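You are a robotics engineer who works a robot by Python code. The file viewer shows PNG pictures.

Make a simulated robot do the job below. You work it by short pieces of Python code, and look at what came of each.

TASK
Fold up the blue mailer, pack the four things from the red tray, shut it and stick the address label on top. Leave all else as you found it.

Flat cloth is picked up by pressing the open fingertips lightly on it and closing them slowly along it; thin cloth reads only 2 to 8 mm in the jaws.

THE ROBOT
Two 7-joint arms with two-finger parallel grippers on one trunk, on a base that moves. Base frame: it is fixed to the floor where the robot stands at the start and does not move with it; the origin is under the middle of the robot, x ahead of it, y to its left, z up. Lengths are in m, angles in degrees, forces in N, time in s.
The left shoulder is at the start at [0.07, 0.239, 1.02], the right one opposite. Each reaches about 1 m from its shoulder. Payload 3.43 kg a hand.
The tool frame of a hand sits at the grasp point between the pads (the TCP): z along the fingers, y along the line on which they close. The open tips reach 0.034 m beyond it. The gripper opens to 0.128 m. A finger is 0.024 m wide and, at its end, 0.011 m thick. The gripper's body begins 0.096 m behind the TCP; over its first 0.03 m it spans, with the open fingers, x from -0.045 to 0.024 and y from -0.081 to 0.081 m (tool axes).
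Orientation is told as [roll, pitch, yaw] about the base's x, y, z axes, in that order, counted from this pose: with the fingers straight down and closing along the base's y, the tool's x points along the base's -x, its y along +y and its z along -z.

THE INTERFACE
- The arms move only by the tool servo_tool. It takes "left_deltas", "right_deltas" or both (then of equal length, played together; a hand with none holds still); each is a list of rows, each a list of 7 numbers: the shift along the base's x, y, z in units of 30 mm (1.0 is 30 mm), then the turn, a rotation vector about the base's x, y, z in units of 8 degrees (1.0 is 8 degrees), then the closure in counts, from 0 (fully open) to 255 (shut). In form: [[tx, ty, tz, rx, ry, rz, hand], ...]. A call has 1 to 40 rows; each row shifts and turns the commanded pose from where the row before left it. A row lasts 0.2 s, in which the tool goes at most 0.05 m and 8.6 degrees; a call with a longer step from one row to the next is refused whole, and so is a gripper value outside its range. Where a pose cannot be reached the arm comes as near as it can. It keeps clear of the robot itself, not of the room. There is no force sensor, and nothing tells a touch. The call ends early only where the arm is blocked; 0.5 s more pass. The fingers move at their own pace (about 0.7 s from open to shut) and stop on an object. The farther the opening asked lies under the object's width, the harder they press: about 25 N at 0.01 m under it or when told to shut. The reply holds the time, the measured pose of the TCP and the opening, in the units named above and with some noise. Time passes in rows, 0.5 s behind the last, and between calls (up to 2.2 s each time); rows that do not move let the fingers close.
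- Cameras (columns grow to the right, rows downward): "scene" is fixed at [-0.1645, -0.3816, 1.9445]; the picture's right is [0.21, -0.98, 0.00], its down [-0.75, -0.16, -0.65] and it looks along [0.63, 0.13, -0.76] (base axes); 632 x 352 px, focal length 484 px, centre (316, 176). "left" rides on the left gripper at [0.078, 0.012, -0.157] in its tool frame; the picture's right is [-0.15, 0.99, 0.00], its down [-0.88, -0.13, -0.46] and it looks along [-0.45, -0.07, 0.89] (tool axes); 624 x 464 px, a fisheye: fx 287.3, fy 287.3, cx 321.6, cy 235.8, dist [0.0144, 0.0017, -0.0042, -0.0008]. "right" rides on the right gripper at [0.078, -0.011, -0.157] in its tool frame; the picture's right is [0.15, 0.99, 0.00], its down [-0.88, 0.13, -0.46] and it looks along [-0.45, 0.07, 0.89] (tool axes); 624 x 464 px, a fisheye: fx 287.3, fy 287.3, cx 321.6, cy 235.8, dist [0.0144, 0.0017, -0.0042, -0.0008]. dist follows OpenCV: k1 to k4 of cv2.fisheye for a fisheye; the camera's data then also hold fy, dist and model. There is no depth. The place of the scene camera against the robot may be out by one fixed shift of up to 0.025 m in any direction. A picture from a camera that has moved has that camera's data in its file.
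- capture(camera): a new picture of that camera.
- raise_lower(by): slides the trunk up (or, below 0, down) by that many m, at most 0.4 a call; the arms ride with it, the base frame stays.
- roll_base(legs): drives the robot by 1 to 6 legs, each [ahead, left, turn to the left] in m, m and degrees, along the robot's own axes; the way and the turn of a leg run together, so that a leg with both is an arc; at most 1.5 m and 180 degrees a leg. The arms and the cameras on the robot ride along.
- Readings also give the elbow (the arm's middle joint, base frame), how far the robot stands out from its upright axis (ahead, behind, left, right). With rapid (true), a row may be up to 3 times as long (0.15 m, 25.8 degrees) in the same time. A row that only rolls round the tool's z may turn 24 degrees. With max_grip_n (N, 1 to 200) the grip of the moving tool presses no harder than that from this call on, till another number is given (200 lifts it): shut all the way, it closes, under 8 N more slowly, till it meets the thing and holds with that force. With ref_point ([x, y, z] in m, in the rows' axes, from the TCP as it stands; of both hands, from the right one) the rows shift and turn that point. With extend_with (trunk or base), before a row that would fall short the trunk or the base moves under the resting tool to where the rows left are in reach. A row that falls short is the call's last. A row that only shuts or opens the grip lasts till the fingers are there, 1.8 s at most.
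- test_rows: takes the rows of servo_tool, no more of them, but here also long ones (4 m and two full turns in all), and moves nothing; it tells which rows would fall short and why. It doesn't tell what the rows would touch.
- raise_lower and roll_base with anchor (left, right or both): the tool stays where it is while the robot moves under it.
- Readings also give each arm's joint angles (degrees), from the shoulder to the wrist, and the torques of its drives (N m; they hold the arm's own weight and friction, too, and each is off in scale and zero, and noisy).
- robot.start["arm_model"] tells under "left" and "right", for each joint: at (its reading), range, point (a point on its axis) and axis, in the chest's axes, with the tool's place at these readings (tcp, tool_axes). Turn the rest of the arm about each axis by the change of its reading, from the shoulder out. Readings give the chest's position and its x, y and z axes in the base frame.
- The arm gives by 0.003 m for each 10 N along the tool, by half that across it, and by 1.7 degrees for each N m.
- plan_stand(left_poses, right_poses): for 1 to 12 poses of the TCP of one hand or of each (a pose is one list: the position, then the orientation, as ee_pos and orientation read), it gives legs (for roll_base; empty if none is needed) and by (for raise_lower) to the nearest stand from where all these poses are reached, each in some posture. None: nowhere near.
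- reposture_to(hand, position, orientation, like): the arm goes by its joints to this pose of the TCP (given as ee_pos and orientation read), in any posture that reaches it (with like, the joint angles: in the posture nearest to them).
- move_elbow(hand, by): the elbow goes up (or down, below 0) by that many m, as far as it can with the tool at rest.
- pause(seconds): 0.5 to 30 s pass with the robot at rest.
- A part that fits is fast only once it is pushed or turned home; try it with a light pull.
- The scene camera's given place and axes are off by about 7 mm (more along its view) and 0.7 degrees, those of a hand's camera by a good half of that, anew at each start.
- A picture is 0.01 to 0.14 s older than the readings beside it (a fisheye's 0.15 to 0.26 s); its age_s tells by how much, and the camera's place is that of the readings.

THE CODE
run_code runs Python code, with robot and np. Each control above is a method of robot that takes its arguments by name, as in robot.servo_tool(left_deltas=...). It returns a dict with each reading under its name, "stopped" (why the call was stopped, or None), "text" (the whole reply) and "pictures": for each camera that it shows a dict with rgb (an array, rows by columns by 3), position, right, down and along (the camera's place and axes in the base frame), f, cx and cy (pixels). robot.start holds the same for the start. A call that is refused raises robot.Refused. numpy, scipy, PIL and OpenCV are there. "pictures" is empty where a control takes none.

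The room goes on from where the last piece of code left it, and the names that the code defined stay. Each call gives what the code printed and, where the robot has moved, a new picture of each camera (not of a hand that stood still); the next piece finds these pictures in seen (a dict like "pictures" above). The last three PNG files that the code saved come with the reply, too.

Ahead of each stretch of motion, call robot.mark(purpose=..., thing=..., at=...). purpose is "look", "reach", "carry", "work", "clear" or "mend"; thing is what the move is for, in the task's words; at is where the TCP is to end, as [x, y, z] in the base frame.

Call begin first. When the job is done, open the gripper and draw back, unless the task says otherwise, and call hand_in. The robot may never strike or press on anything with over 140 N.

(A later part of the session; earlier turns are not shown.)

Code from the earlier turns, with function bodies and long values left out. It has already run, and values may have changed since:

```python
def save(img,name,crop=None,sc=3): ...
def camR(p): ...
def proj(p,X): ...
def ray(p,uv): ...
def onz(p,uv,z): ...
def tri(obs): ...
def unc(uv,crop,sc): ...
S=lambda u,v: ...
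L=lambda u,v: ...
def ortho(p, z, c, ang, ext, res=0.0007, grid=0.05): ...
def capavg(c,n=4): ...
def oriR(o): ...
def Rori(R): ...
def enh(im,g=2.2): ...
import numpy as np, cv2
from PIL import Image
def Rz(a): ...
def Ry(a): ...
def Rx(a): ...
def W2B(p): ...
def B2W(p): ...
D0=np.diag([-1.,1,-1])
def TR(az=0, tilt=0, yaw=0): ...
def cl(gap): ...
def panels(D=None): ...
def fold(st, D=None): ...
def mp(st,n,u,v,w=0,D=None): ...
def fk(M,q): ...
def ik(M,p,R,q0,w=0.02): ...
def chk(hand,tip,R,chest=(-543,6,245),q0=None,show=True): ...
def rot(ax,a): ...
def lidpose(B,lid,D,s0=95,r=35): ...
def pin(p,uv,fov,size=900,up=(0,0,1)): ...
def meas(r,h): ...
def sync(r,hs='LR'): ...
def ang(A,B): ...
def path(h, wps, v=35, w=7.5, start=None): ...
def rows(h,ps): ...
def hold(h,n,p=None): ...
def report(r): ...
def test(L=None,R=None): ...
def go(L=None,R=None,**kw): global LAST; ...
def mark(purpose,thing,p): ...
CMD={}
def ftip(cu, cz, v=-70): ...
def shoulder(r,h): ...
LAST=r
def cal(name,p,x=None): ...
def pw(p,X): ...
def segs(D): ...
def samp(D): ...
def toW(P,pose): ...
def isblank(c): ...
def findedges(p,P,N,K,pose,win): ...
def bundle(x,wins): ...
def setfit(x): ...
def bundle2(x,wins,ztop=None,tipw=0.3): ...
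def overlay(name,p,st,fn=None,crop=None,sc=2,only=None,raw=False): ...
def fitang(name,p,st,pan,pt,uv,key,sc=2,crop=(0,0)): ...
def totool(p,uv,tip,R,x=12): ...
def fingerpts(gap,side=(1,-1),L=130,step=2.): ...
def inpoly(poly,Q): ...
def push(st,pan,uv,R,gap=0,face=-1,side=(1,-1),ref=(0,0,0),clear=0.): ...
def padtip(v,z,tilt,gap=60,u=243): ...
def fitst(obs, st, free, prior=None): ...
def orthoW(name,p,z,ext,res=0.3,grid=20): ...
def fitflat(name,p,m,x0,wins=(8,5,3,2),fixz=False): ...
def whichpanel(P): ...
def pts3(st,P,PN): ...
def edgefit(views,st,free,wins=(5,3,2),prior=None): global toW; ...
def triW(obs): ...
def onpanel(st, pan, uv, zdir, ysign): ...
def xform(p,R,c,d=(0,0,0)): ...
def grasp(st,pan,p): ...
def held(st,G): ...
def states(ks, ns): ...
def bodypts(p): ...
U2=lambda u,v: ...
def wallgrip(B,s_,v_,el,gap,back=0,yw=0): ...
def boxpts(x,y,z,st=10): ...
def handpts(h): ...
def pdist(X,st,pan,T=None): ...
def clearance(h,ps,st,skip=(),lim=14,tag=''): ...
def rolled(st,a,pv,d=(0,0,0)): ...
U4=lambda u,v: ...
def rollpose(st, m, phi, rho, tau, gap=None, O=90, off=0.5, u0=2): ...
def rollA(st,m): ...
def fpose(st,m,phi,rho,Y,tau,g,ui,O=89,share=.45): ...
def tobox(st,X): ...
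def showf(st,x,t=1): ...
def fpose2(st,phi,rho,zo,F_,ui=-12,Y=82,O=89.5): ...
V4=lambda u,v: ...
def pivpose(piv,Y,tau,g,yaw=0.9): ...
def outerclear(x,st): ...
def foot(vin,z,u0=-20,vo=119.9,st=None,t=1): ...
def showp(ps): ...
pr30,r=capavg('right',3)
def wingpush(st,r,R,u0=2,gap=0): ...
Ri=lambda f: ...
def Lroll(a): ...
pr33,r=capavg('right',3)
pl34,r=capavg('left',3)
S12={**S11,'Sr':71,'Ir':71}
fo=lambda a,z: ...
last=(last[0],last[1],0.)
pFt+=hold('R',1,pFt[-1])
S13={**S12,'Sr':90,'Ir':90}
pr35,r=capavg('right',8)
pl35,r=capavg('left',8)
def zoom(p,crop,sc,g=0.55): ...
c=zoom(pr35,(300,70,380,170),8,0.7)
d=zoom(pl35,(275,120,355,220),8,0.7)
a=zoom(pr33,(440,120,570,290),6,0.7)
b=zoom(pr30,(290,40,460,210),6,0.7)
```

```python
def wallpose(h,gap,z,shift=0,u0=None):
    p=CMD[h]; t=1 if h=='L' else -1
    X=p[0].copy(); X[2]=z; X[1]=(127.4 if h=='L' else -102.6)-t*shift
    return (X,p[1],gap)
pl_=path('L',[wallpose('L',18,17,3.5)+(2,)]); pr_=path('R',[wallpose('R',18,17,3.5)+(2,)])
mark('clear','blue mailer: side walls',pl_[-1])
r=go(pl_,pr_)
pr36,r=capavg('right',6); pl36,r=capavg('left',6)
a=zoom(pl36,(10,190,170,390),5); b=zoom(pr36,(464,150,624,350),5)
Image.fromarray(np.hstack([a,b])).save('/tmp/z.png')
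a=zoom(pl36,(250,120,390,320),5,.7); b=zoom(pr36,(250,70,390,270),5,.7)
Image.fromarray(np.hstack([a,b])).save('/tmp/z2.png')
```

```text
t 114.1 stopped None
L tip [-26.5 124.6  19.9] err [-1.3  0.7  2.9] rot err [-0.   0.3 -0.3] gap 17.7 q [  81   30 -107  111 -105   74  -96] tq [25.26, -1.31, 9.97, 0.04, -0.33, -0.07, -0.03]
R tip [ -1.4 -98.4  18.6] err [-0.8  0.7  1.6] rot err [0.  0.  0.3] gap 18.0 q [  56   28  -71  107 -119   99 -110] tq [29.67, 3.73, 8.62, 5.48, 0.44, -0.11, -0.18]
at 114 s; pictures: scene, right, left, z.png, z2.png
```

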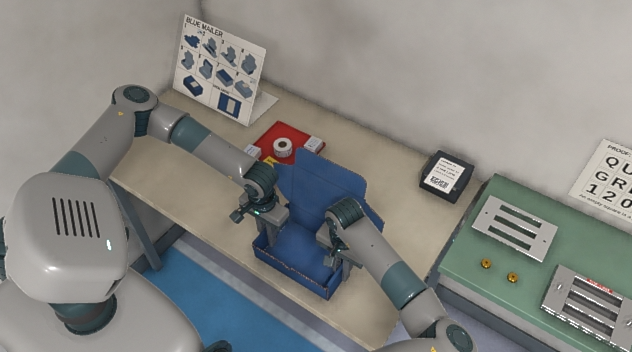

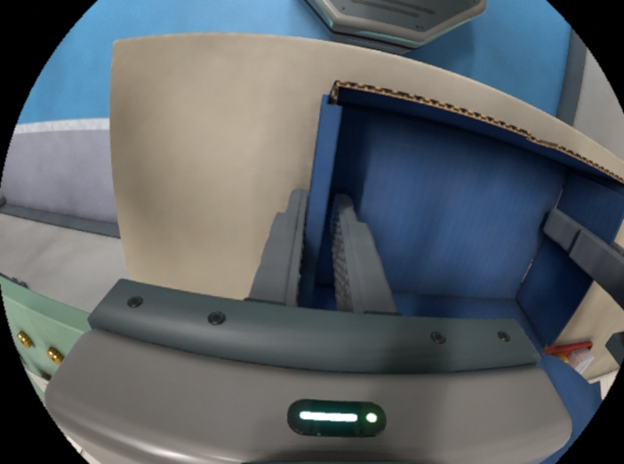

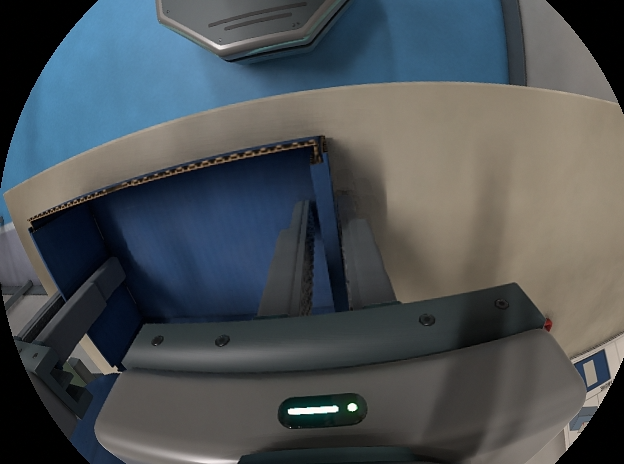

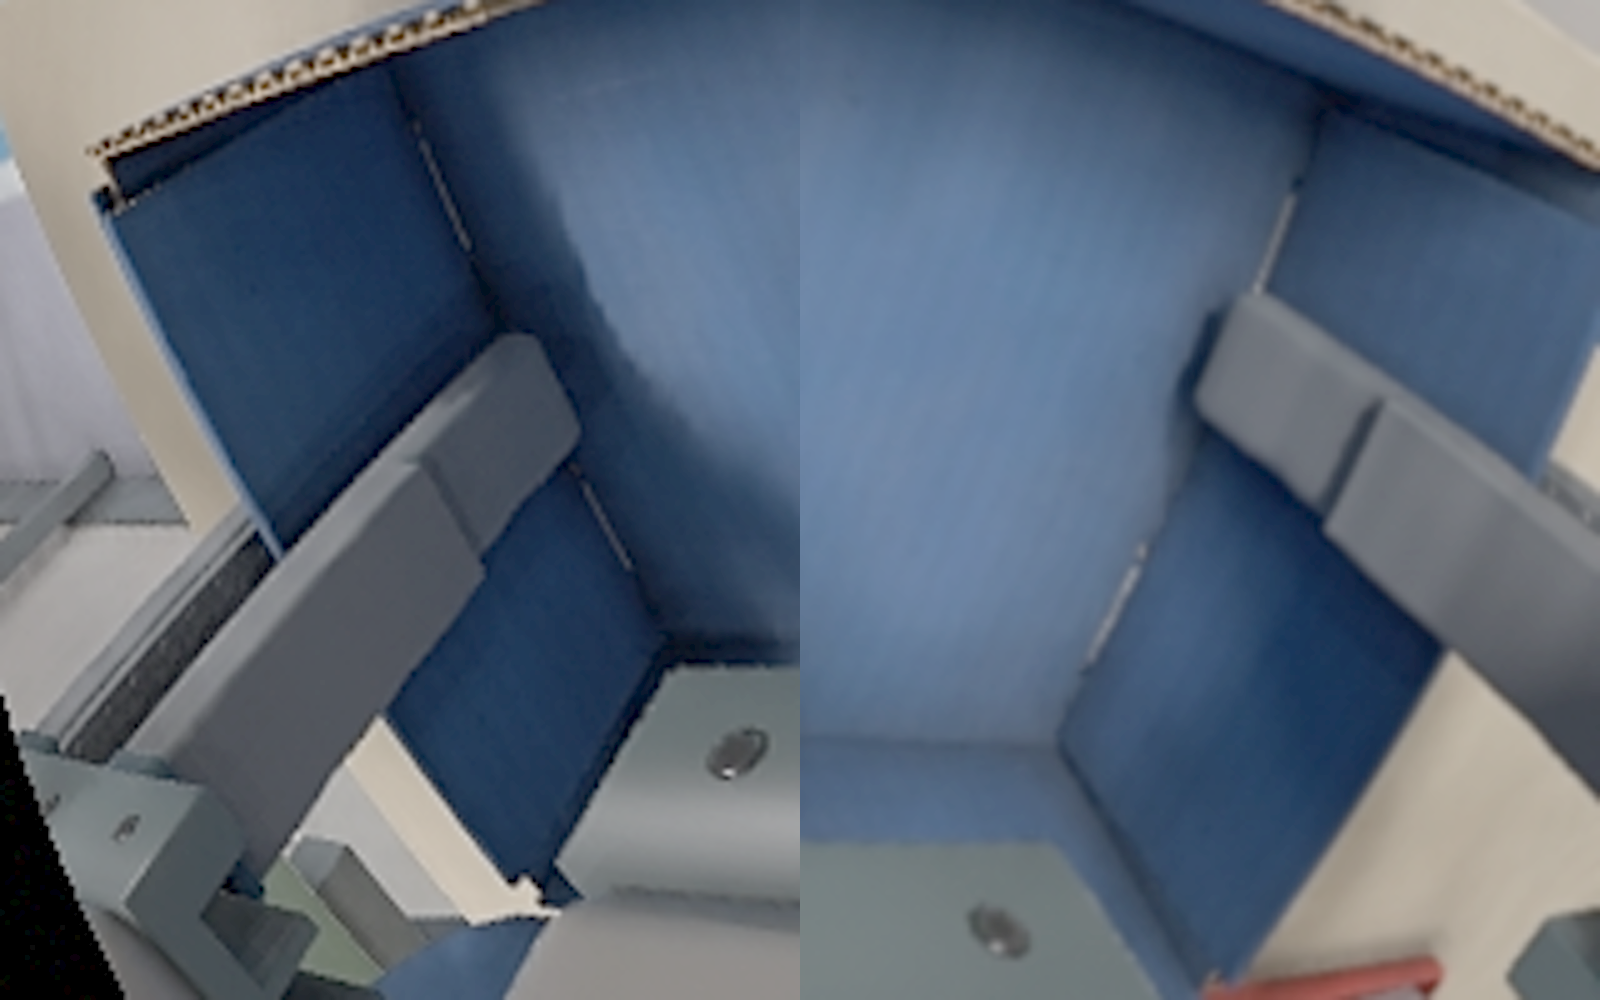

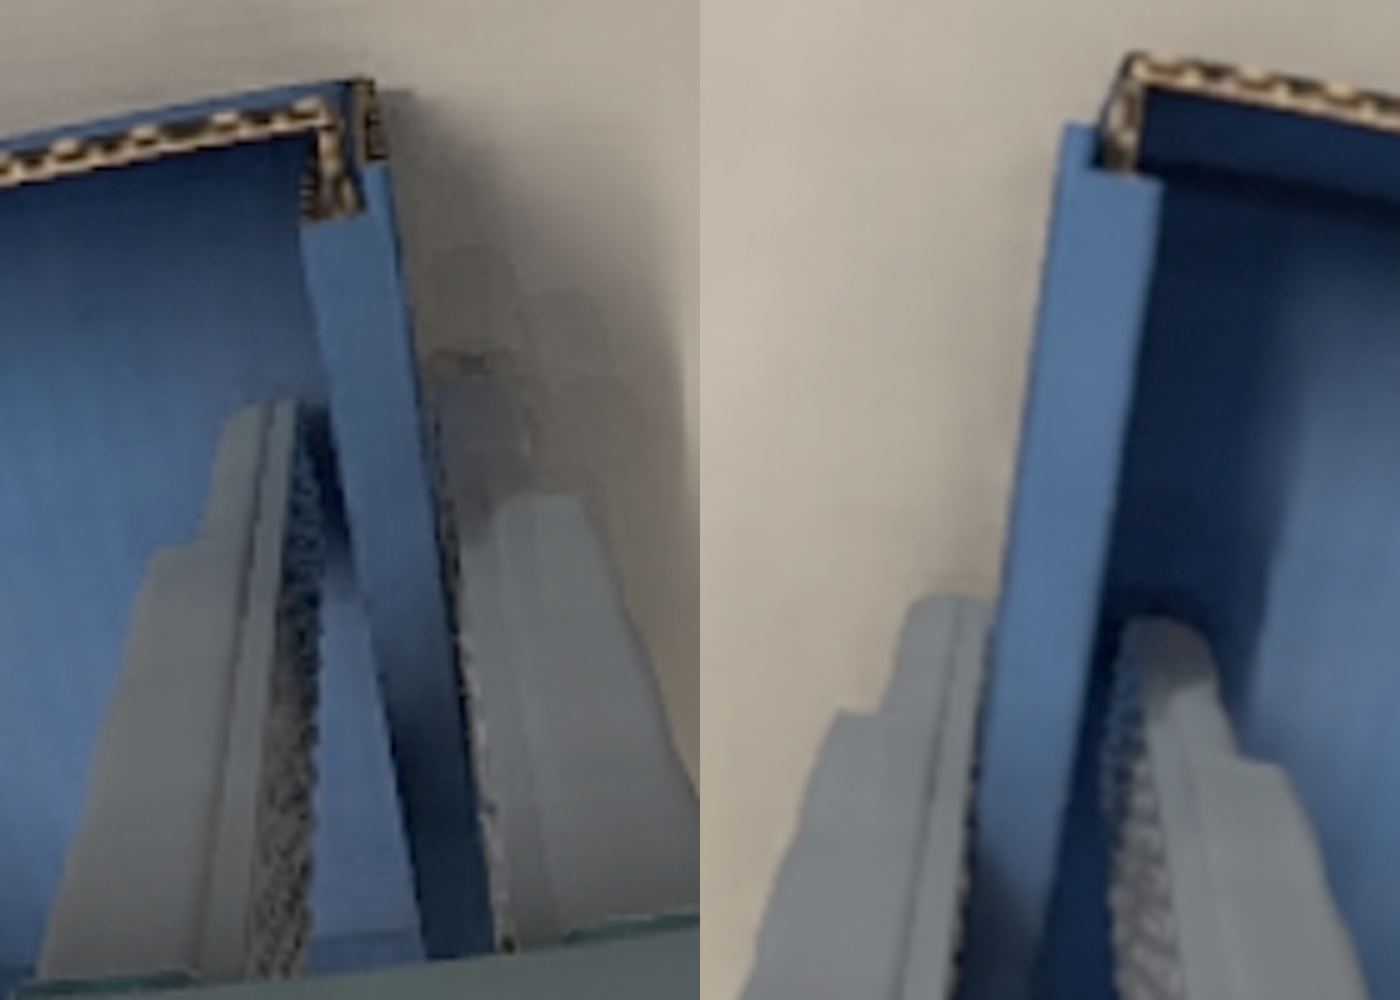

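```python
S14={**S13,'u':-3.3,'v':12.3,'F':86,'B':87}
def topP(t,z,gap,vb=114.5,u0=0):
    X=mp(S14,'base',u0,t*vb); X[2]=z; return (X,Rz(S14['yaw'])@D0,gap)
pl_=path('L',[topP(1,45,20,u0=-17)+(1,),topP(1,86,20,u0=-6)+(1.5,),topP(1,95,4)+(1.5,),topP(1,88,0,113.5)+(1.5,),topP(1,73,0,113.5)+(2.5,)])
pr_=path('R',[topP(-1,45,20)+(1,),topP(-1,86,20)+(1.5,),topP(-1,95,4)+(1.5,),topP(-1,88,0,113.5)+(1.5,),topP(-1,73,0,113.5)+(2.5,)])
showp(pl_); showp(pr_)
test(pl_,pr_)
mark('work','blue mailer: side wall tops',pl_[-1])
r=go(pl_,pr_)
pr37,r=capavg('right',6); pl37,r=capavg('left',6)
overlay('left',pl37,S14,'/tmp/l.png',sc=2,raw=True)
overlay('right',pr37,S14,'/tmp/r.png',sc=2,raw=True)
```

```text
[-21.9 126.6  45. ] z [ 0.  0. -1.] y [-0.01  1.    0.  ] g 20.0
[-14.4 126.7  76.3] z [ 0.  0. -1.] y [-0.01  1.    0.  ] g 20.0
[ -8.2 126.7  90.5] z [ 0.  0. -1.] y [-0.01  1.    0.  ] g 14.7
[ -4.9 126.8  95. ] z [ 0.  0. -1.] y [-0.01  1.    0.  ] g 4.0
[ -4.9 126.   91. ] z [ 0.  0. -1.] y [-0.01  1.    0.  ] g 1.3
[ -4.9 125.8  85.3] z [ 0.  0. -1.] y [-0.01  1.    0.  ] g 0.0
[ -4.9 125.8  79.5] z [ 0.  0. -1.] y [-0.01  1.    0.  ] g 0.0
[ -4.9 125.8  73. ] z [ 0.  0. -1.] y [-0.01  1.    0.  ] g 0.0
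[  -1.7 -102.2   45. ] z [ 0.  0. -1.] y [-0.01  1.    0.  ] g 20.0
[  -1.7 -102.2   76.3] z [ 0.  0. -1.] y [-0.01  1.    0.  ] g 20.0
[  -1.7 -102.2   90.5] z [ 0.  0. -1.] y [-0.01  1.    0.  ] g 14.7
[  -1.7 -102.2   95. ] z [ 0.  0. -1.] y [-0.01  1.    0.  ] g 4.0
[  -1.7 -101.4   91. ] z [ 0.  0. -1.] y [-0.01  1.    0.  ] g 1.3
[  -1.7 -101.2   85.3] z [ 0.  0. -1.] y [-0.01  1.    0.  ] g 0.0
[  -1.7 -101.2   79.5] z [ 0.  0. -1.] y [-0.01  1.    0.  ] g 0.0
[  -1.7 -101.2   73. ] z [ 0.  0. -1.] y [-0.01  1.    0.  ] g 0.0
8 rows: every row is in reach
t 116.2 stopped None
L tip [ -6.6 124.7  82.3] err [-1.7 -1.1  9.3] rot err [-0.2 -0.   0.1] gap 0.0 q [  86   31 -103  110  -99   77  -99] tq [19.87, -0.81, 6.06, -1.65, -0.73, -0.21, -0.13]
R tip [ -3.1 -99.3  83.5] err [-1.4  1.9 10.5] rot err [ 0.5 -0.2  0. ] gap 0.0 q [  65   30  -74  110 -110   99 -105] tq [18.46, 6.25, 1.44, -2.42, -0.55, 0.31, -0.11]
at 116 s; pictures: scene, right, left, l.png, r.png
```

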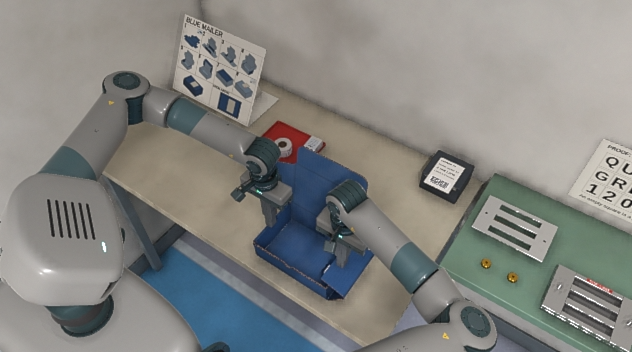

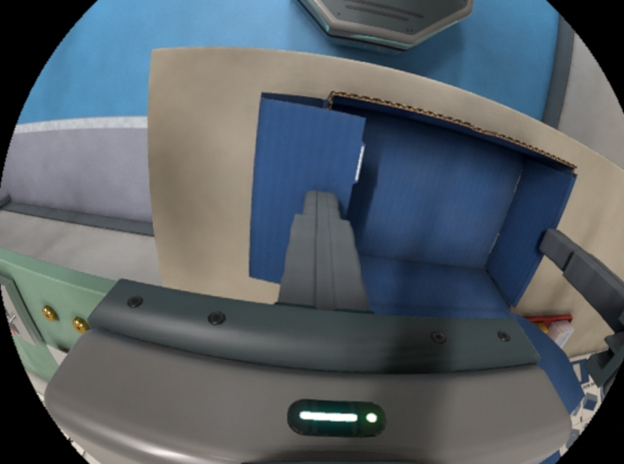

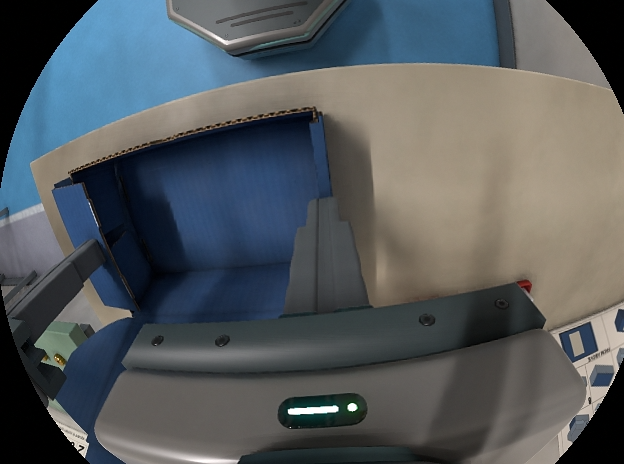

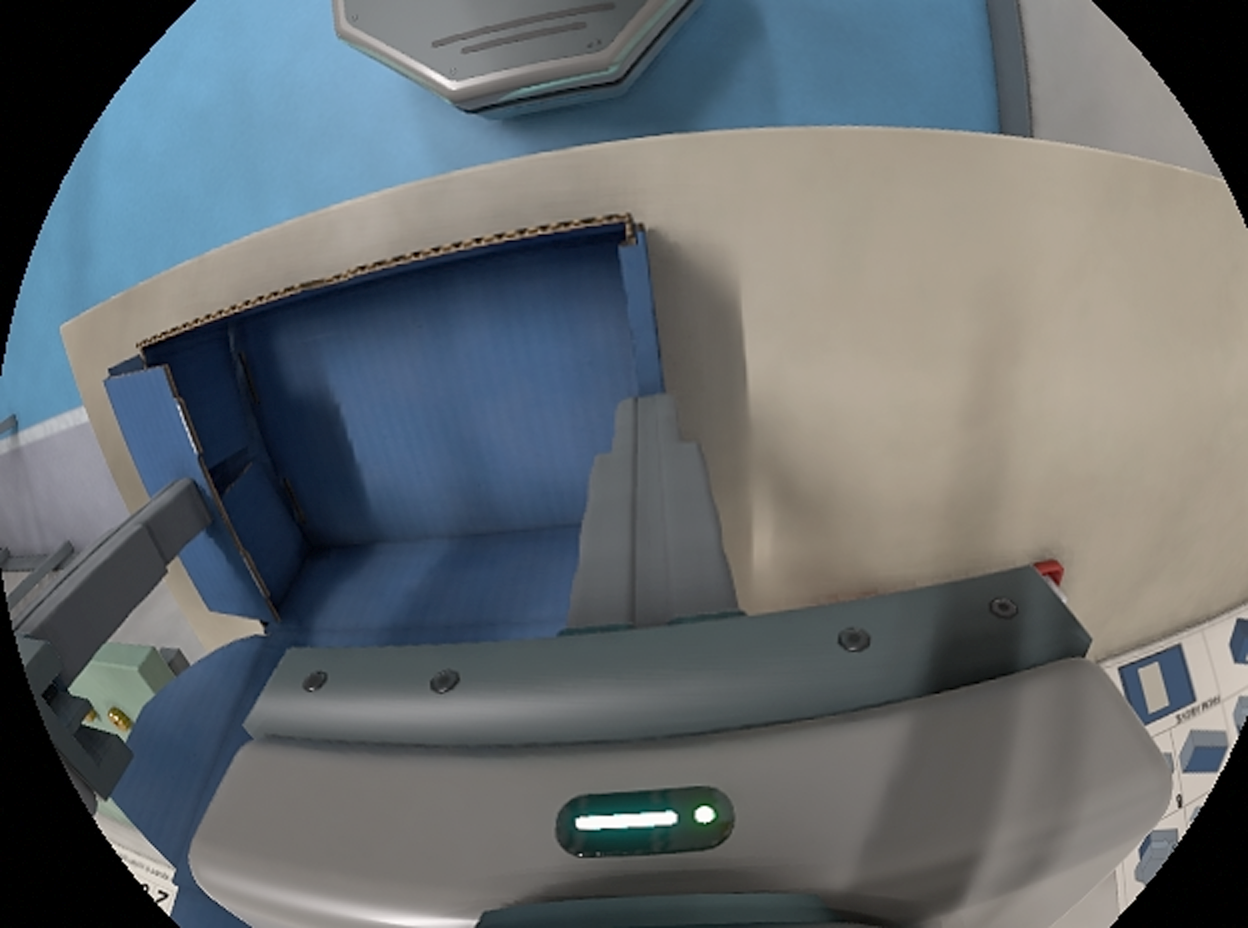

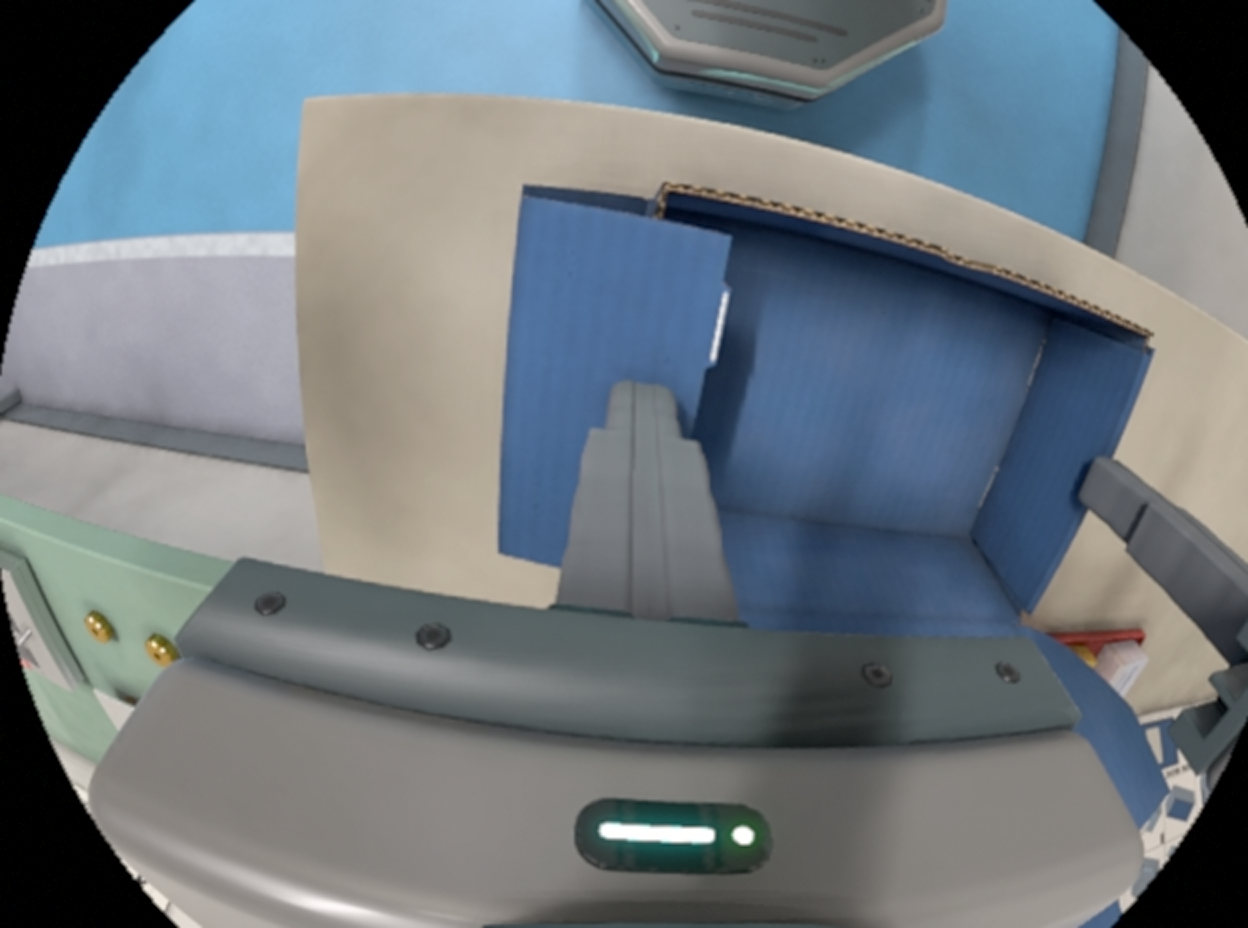

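```python
a=zoom(pr37,(470,150,590,320),7); b=zoom(pl37,(40,160,170,330),7)
Image.fromarray(np.hstack([a,b])).save('/tmp/z.png')
S15={**S14,'Or':62,'Sr':55,'Ir':55,'Fr':84,'Br':84}
obs=[('right',pr37,'Or',(-75,-193.2),(524/2,186/2)),]
overlay('right',pr37,S15,'/tmp/r.png',sc=2)
overlay('left',pl37,S15,'/tmp/l.png',crop=(0,80,400,400),sc=3)
for k,v in panels().items(): print(k, v[0], np.round(np.array(v[3]),1).tolist())
```

```text
base None [[-76.4, -118.3], [76.4, -118.3], [76.4, 118.3], [-76.4, 118.3]]
F base [[-76.4, -115.0], [-149.1, -115.0], [-149.1, 115.0], [-76.4, 115.0]]
Fl F [[-79.4, 115.0], [-79.4, 187.2], [-132.1, 187.2], [-144.1, 163.2], [-147.1, 115.0]]
Fr F [[-79.4, -115.0], [-79.4, -187.2], [-132.1, -187.2], [-144.1, -163.2], [-147.1, -115.0]]
B base [[76.4, -115.0], [149.1, -115.0], [149.1, 115.0], [76.4, 115.0]]
Bl B [[79.4, 115.0], [79.4, 187.2], [132.1, 187.2], [144.1, 163.2], [147.1, 115.0]]
Br B [[79.4, -115.0], [79.4, -187.2], [132.1, -187.2], [144.1, -163.2], [147.1, -115.0]]
lid B [[149.1, -106.8], [298.5, -106.8], [298.5, 106.8], [149.1, 106.8]]
T lid [[298.5, -102.4], [347.9, -102.4], [360.9, -97.4], [365.9, -84.4], [365.9, 84.4], [360.9, 97.4], [347.9, 102.4], [298.5, 102.4]]
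Dl lid [[152.1, 106.8], [163.1, 130.8], [187.1, 154.8], [216.1, 170.9], [271.5, 170.9], [292.5, 106.8]]
Ol base [[-76.4, 118.3], [-76.4, 193.2], [76.4, 193.2], [76.4, 118.3]]
Sl Ol [[-73.4, 193.2], [-73.4, 200.2], [73.4, 200.2], [73.4, 193.2]]
Il Sl [[-73.4, 200.2], [-70.9, 269.1], [70.9, 269.1], [73.4, 200.2]]
Dr lid [[152.1, -106.8], [163.1, -130.8], [187.1, -154.8], [216.1, -170.9], [271.5, -170.9], [292.5, -106.8]]
Or base [[-76.4, -118.3], [-76.4, -193.2], [76.4, -193.2], [76.4, -118.3]]
Sr Or [[-73.4, -193.2], [-73.4, -200.2], [73.4, -200.2], [73.4, -193.2]]
Ir Sr [[-73.4, -200.2], [-70.9, -269.1], [70.9, -269.1], [73.4, -200.2]]
at 116 s; pictures: z.png, r.png, l.png
```

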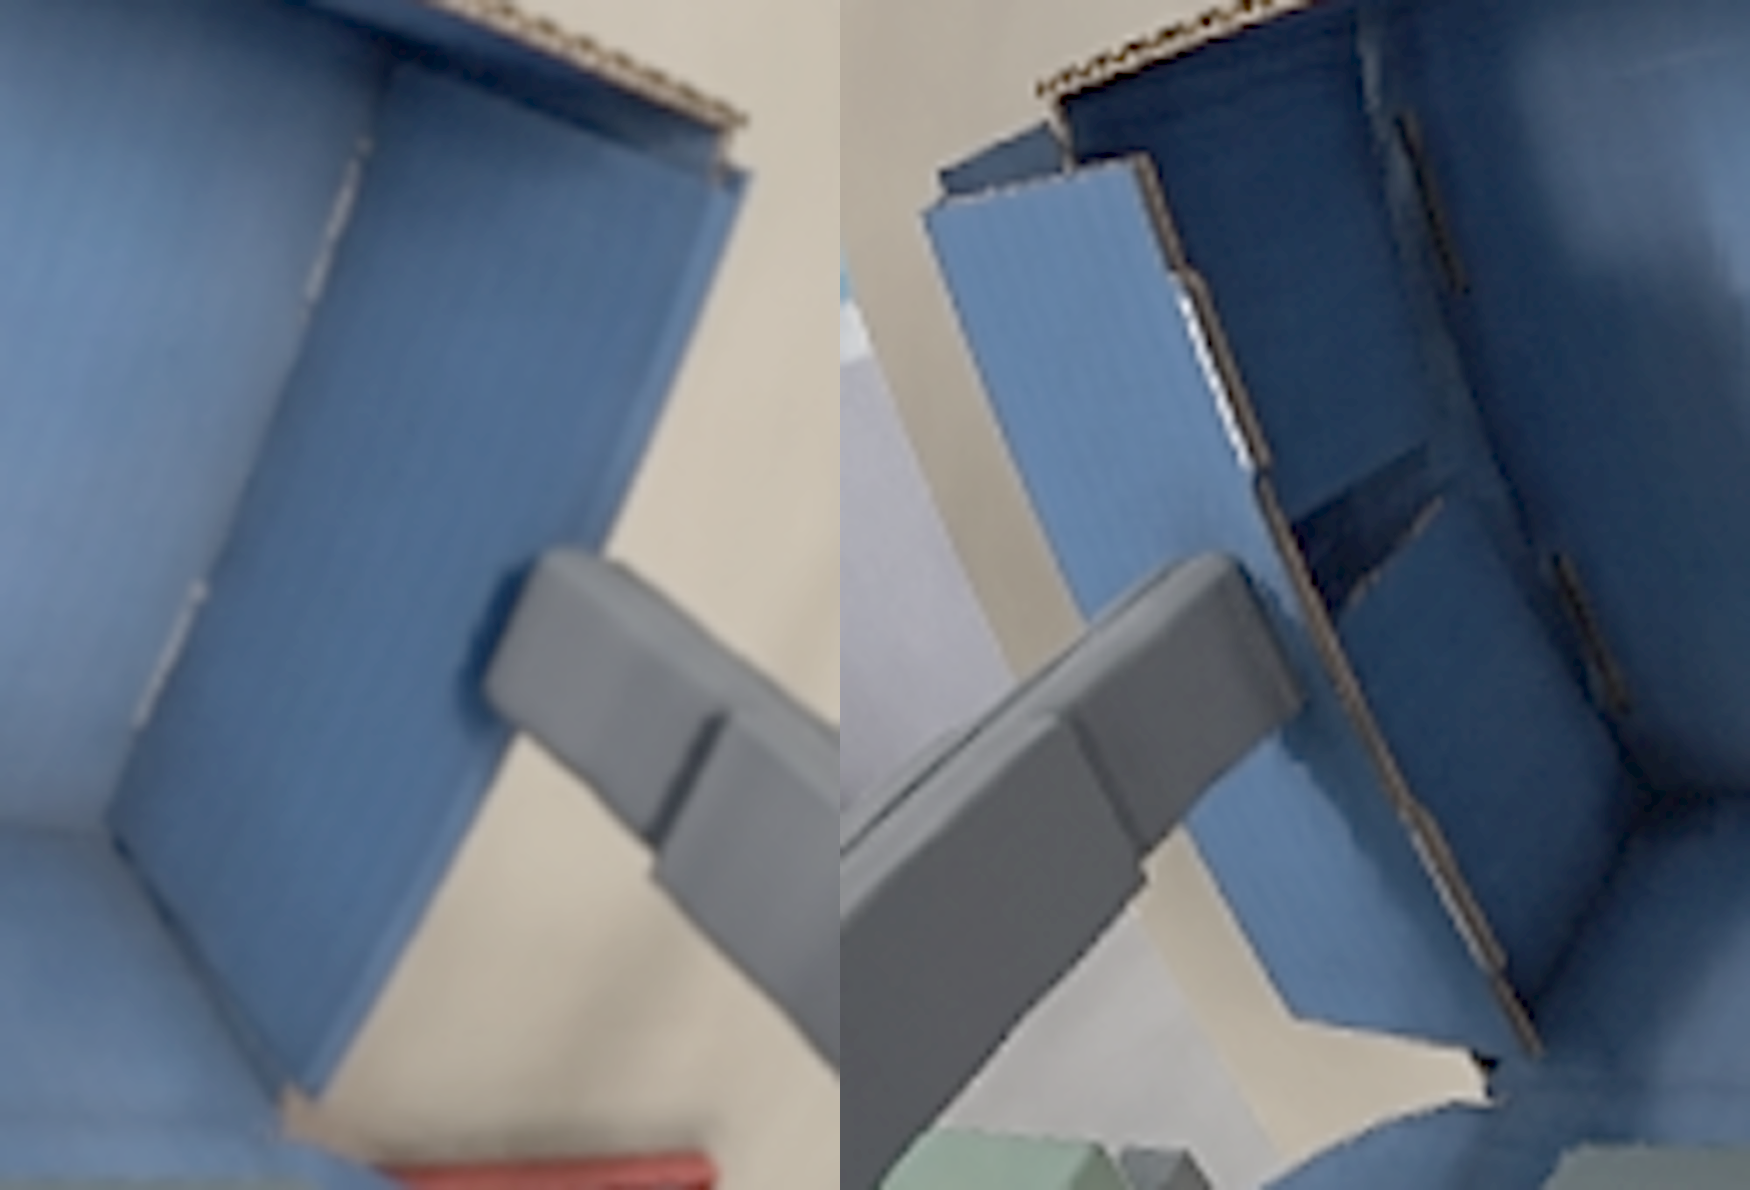

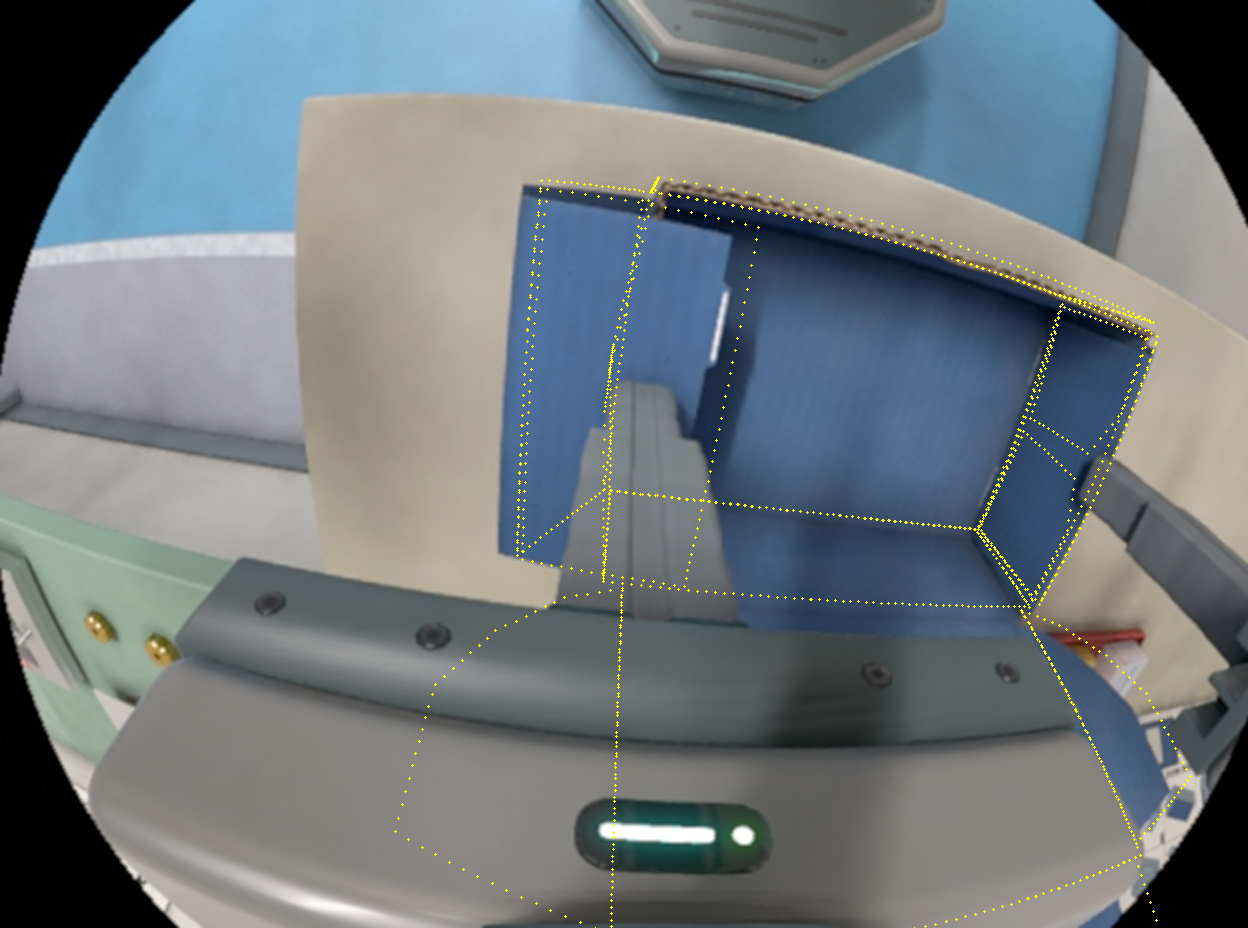

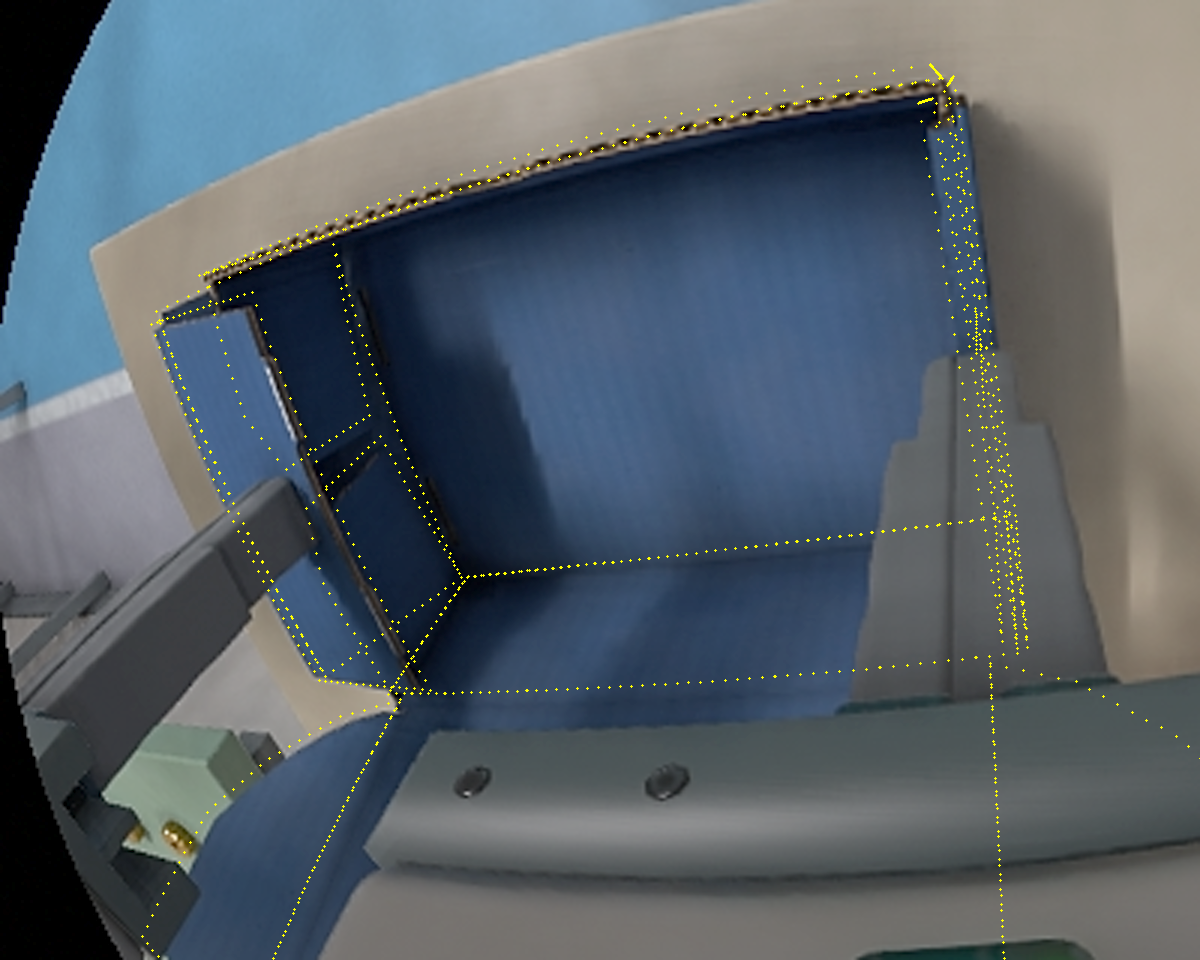

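```python
cR=lambda x,y: np.array([(x+.5)/2-.5,(y+.5)/2-.5]); cL=lambda x,y: np.array([(x+.5)/3-.5,(y+.5)/3-.5+80])
obs=[('right',pr37,'F',(-149.1,-115),cR(666,187)),('right',pr37,'F',(-149.1,115),cR(1150,334)),('right',pr37,'Ir',(-70.9,-269.1),cR(731,236)),
('right',pr37,'Or',(-76.4,-193.2,-1.4),cR(524,186)),('right',pr37,'Sr',(73.4,-193.2,-1.4),cR(500,552)),('right',pr37,'base',(75,110,1.4),cR(973,538)),
('left',pl37,'F',(-149.1,115),cL(945,86)),('left',pl37,'F',(-149.1,-115),cL(209,276)),('left',pl37,'Ir',(-70.9,-269.1),cL(252,308)),('left',pl37,'Ir',(70.9,-269.1),cL(421,690)),('left',pl37,'base',(75,-113.6,1.4),cL(458,582))]
S15=fitst(obs,S15,['u','v','yaw','F','Or','Sr','Ir'],prior={'Sr':15,'Ir':15})
overlay('right',pr37,S15,'/tmp/r.png',sc=2)
overlay('left',pl37,S15,'/tmp/l.png',crop=(0,80,400,400),sc=3)
for n,pt in (('Or',(0,-193.2)),('Sr',(0,-200.2)),('Ir',(0,-269.1))): print(n,np.round(mp(S15,n,*pt),1))
```

```text
{'u': 2.3, 'v': 14.0, 'yaw': 0.1, 'F': 84.7, 'Or': 54.6, 'Sr': 49.1, 'Ir': 68.2} [-0.1 -0.6  1.5  0.3  0.4 -0.5 -0.   1.1 -0.4 -2.2 -2.9 -0.6  0.1 -0.  -0.8  1.6 -0.2 -0.4  0.5  0.5  4.5  0.5 -0.4  0.9]
Or [   2.6 -147.7   68. ]
Sr [   2.6 -146.    74.8]
Ir [  2.5 -77.8  84.5]
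at 116 s; pictures: r.png, l.png
```

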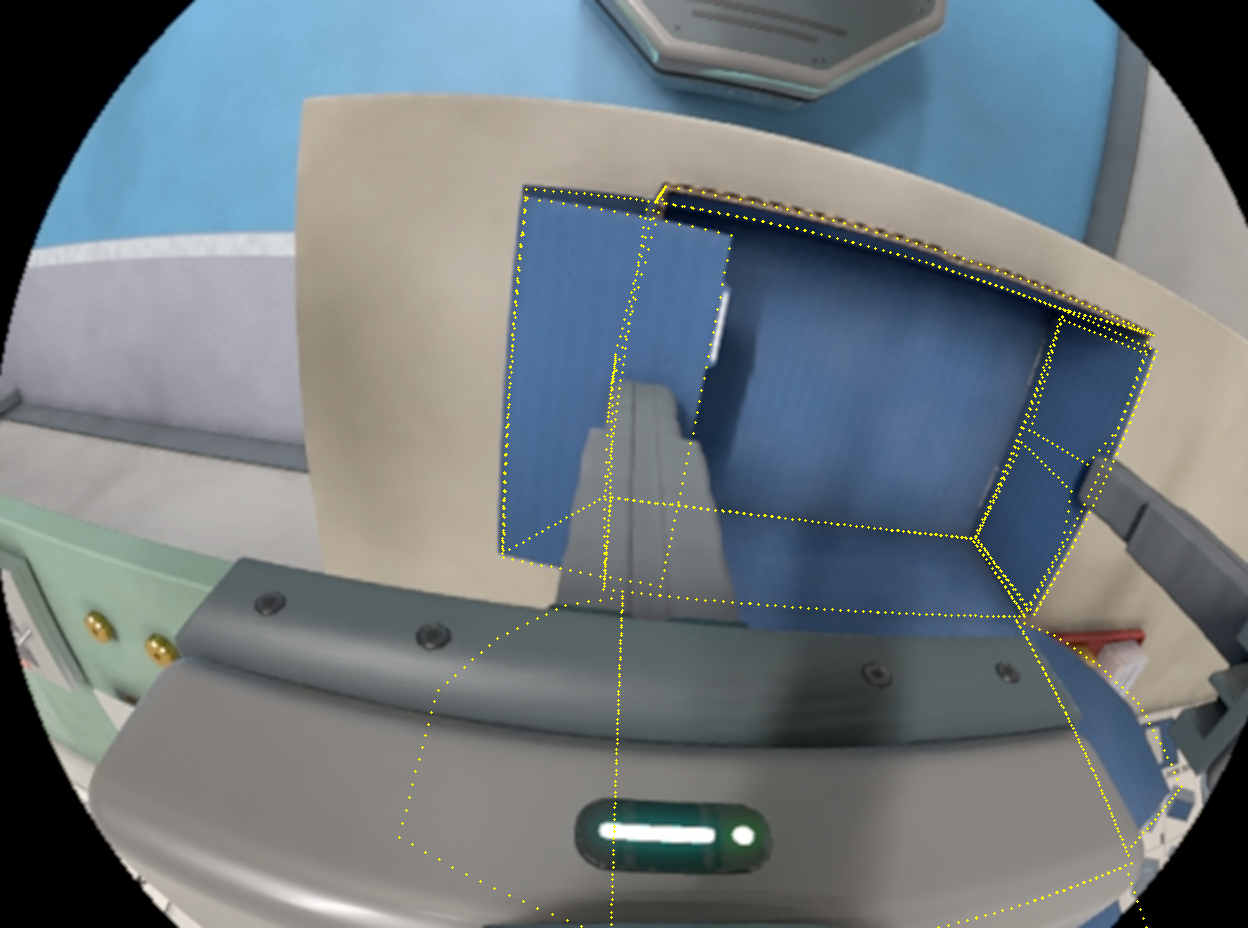

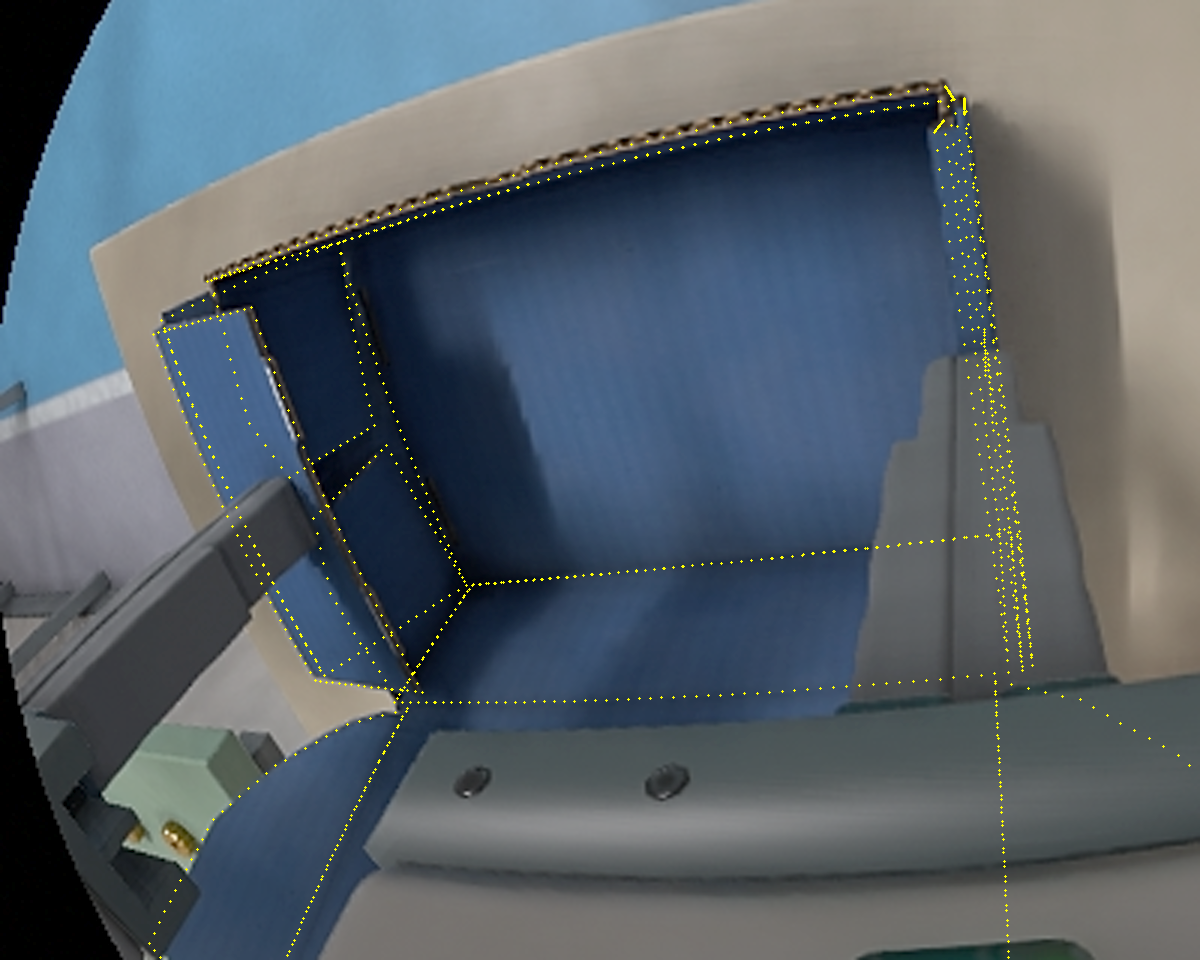

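```python
S16={**S15,'u':1.7,'v':13.7,'yaw':0.2}
U0=8
Ry0=Rz(S16['yaw'])@D0
def innerat(v,z,tau,gap,u=None):
    R=Rz(S16['yaw'])@TR(90,tau,0); X=np.array([S16['u']+U0 if u is None else u,v,z]); return (X-R@[0,gap/2,0],R,gap)
w0=[innerat(-101,86,0,8,u=-1)+(1,),innerat(-100,91,8,62,u=3)+(2.5,),innerat(-100,90,24,62,u=7)+(2,)]
w1=[rollpose(S16,'r',110,46,35,O=57,off=1,u0=U0)+(1.5,),rollpose(S16,'r',99,46,33,O=70,off=0.5,u0=U0)+(1.5,),rollpose(S16,'r',92,45,29,O=82,u0=U0)+(1.5,),rollpose(S16,'r',94,45,24,O=89,u0=U0)+(1.3,),rollpose(S16,'r',110,46,17,u0=U0)+(1.5,)]
w2=[rollpose(S16,'r',130,50,7,u0=U0)+(2,),rollpose(S16,'r',146,58,0,u0=U0)+(1.8,)]
for w_ in w0+w1+w2:
    print(np.round(w_[0],1),np.round(w_[1][:,2],2),round(w_[2],1),'inner',np.round(w_[0]+w_[1]@[0,w_[2]/2,0],1)[1:],'outer',np.round(w_[0]-w_[1]@[0,w_[2]/2,0],1)[1:])
pM=path('R',w0+w1); test(None,pM+path('R',w2,start=pM[-1]))
clearance('R',pM+path('R',w2,start=pM[-1]),S16,skip=('Or','Sr','Ir','Fr','Br','base'),lim=30)
```

```text
[  -1. -105.   86.] [ 0.  0. -1.] 8 inner [-101.   86.] outer [-109.   86.]
[   3.1 -130.7   86.7] [-0.    0.14 -0.99] 62 inner [-100.   91.] outer [-161.4   82.4]
[   7.1 -128.3   77.4] [-0.    0.41 -0.91] 62 inner [-100.   90.] outer [-156.6   64.8]
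[  10.2 -122.    72.9] [-0.    0.57 -0.82] 47.4 inner [-102.6   86.5] outer [-141.4   59.3]
[  10.1 -107.1   78.8] [-0.    0.54 -0.84] 49.5 inner [-86.3  92.3] outer [-127.8   65.3]
[ 10.1 -92.8  79.5] [-0.    0.48 -0.87] 50.7 inner [-70.6  91.8] outer [-114.9   67.2]
[ 10.  -83.8  75.1] [-0.    0.41 -0.91] 51.6 inner [-60.3  85.6] outer [-107.4   64.6]
[ 10.  -82.7  65.2] [-0.    0.29 -0.96] 49.6 inner [-59.   72.4] outer [-106.4   57.9]
[ 10.  -84.1  52.9] [-0.    0.12 -0.99] 44.9 inner [-61.9  55.6] outer [-106.4   50.1]
[ 10.  -86.3  38.7] [ 0.  0. -1.] 40.3 inner [-66.1  38.7] outer [-106.4   38.7]
17 rows: every row is in reach
 {('body', 'Dr'): (28, 16)}
at 116 s; pictures: scene
```

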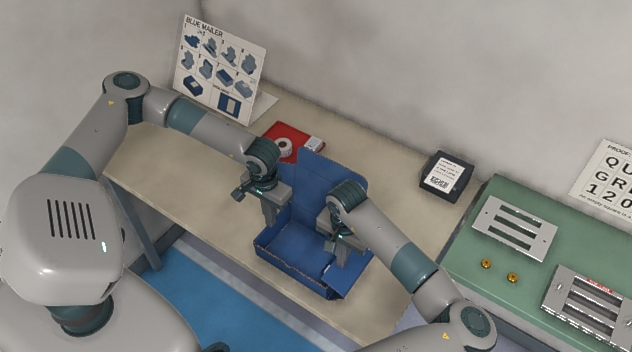

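```python
w0=[innerat(-101,86,0,10,u=-1)+(1,),innerat(-100,92,8,68,u=3)+(2.5,),innerat(-100,91,25,68,u=7)+(2.2,)]
pM=path('R',w0+w1)
mark('mend','blue mailer: right side wall',pM[-1])
r=go(None,pM)
pr38,r=capavg('right',3); pl38,r=capavg('left',3)
S17={**S16,'Or':90,'Sr':53,'Ir':53,'Fr':90,'Br':90}
overlay('right',pr38,S17,'/tmp/r.png',sc=2)
overlay('left',pl38,S17,'/tmp/l.png',crop=(0,80,400,400),sc=3,raw=True)
```

```text
t 119.4 stopped None
L tip [ -5.9 125.1  81.5] err [-1.  -0.7  8.5] rot err [ 0.  -0.1  0.1] gap 0.0 q [  86   31 -103  110  -99   77  -99] tq [20.27, -1.79, 6.52, -0.77, -0.07, -0.39, -0.06]
R tip [  8.7 -89.6  85.6] err [-1.4 -6.9 20.4] rot err [-1.8  0.1 -0.5] gap 50.1 q [  60   36  -69  109 -106   86 -112] tq [6.25, -1.03, -5.59, -4.24, -1.27, -3.36, -0.41]
at 120 s; pictures: scene, right, r.png, l.png
```

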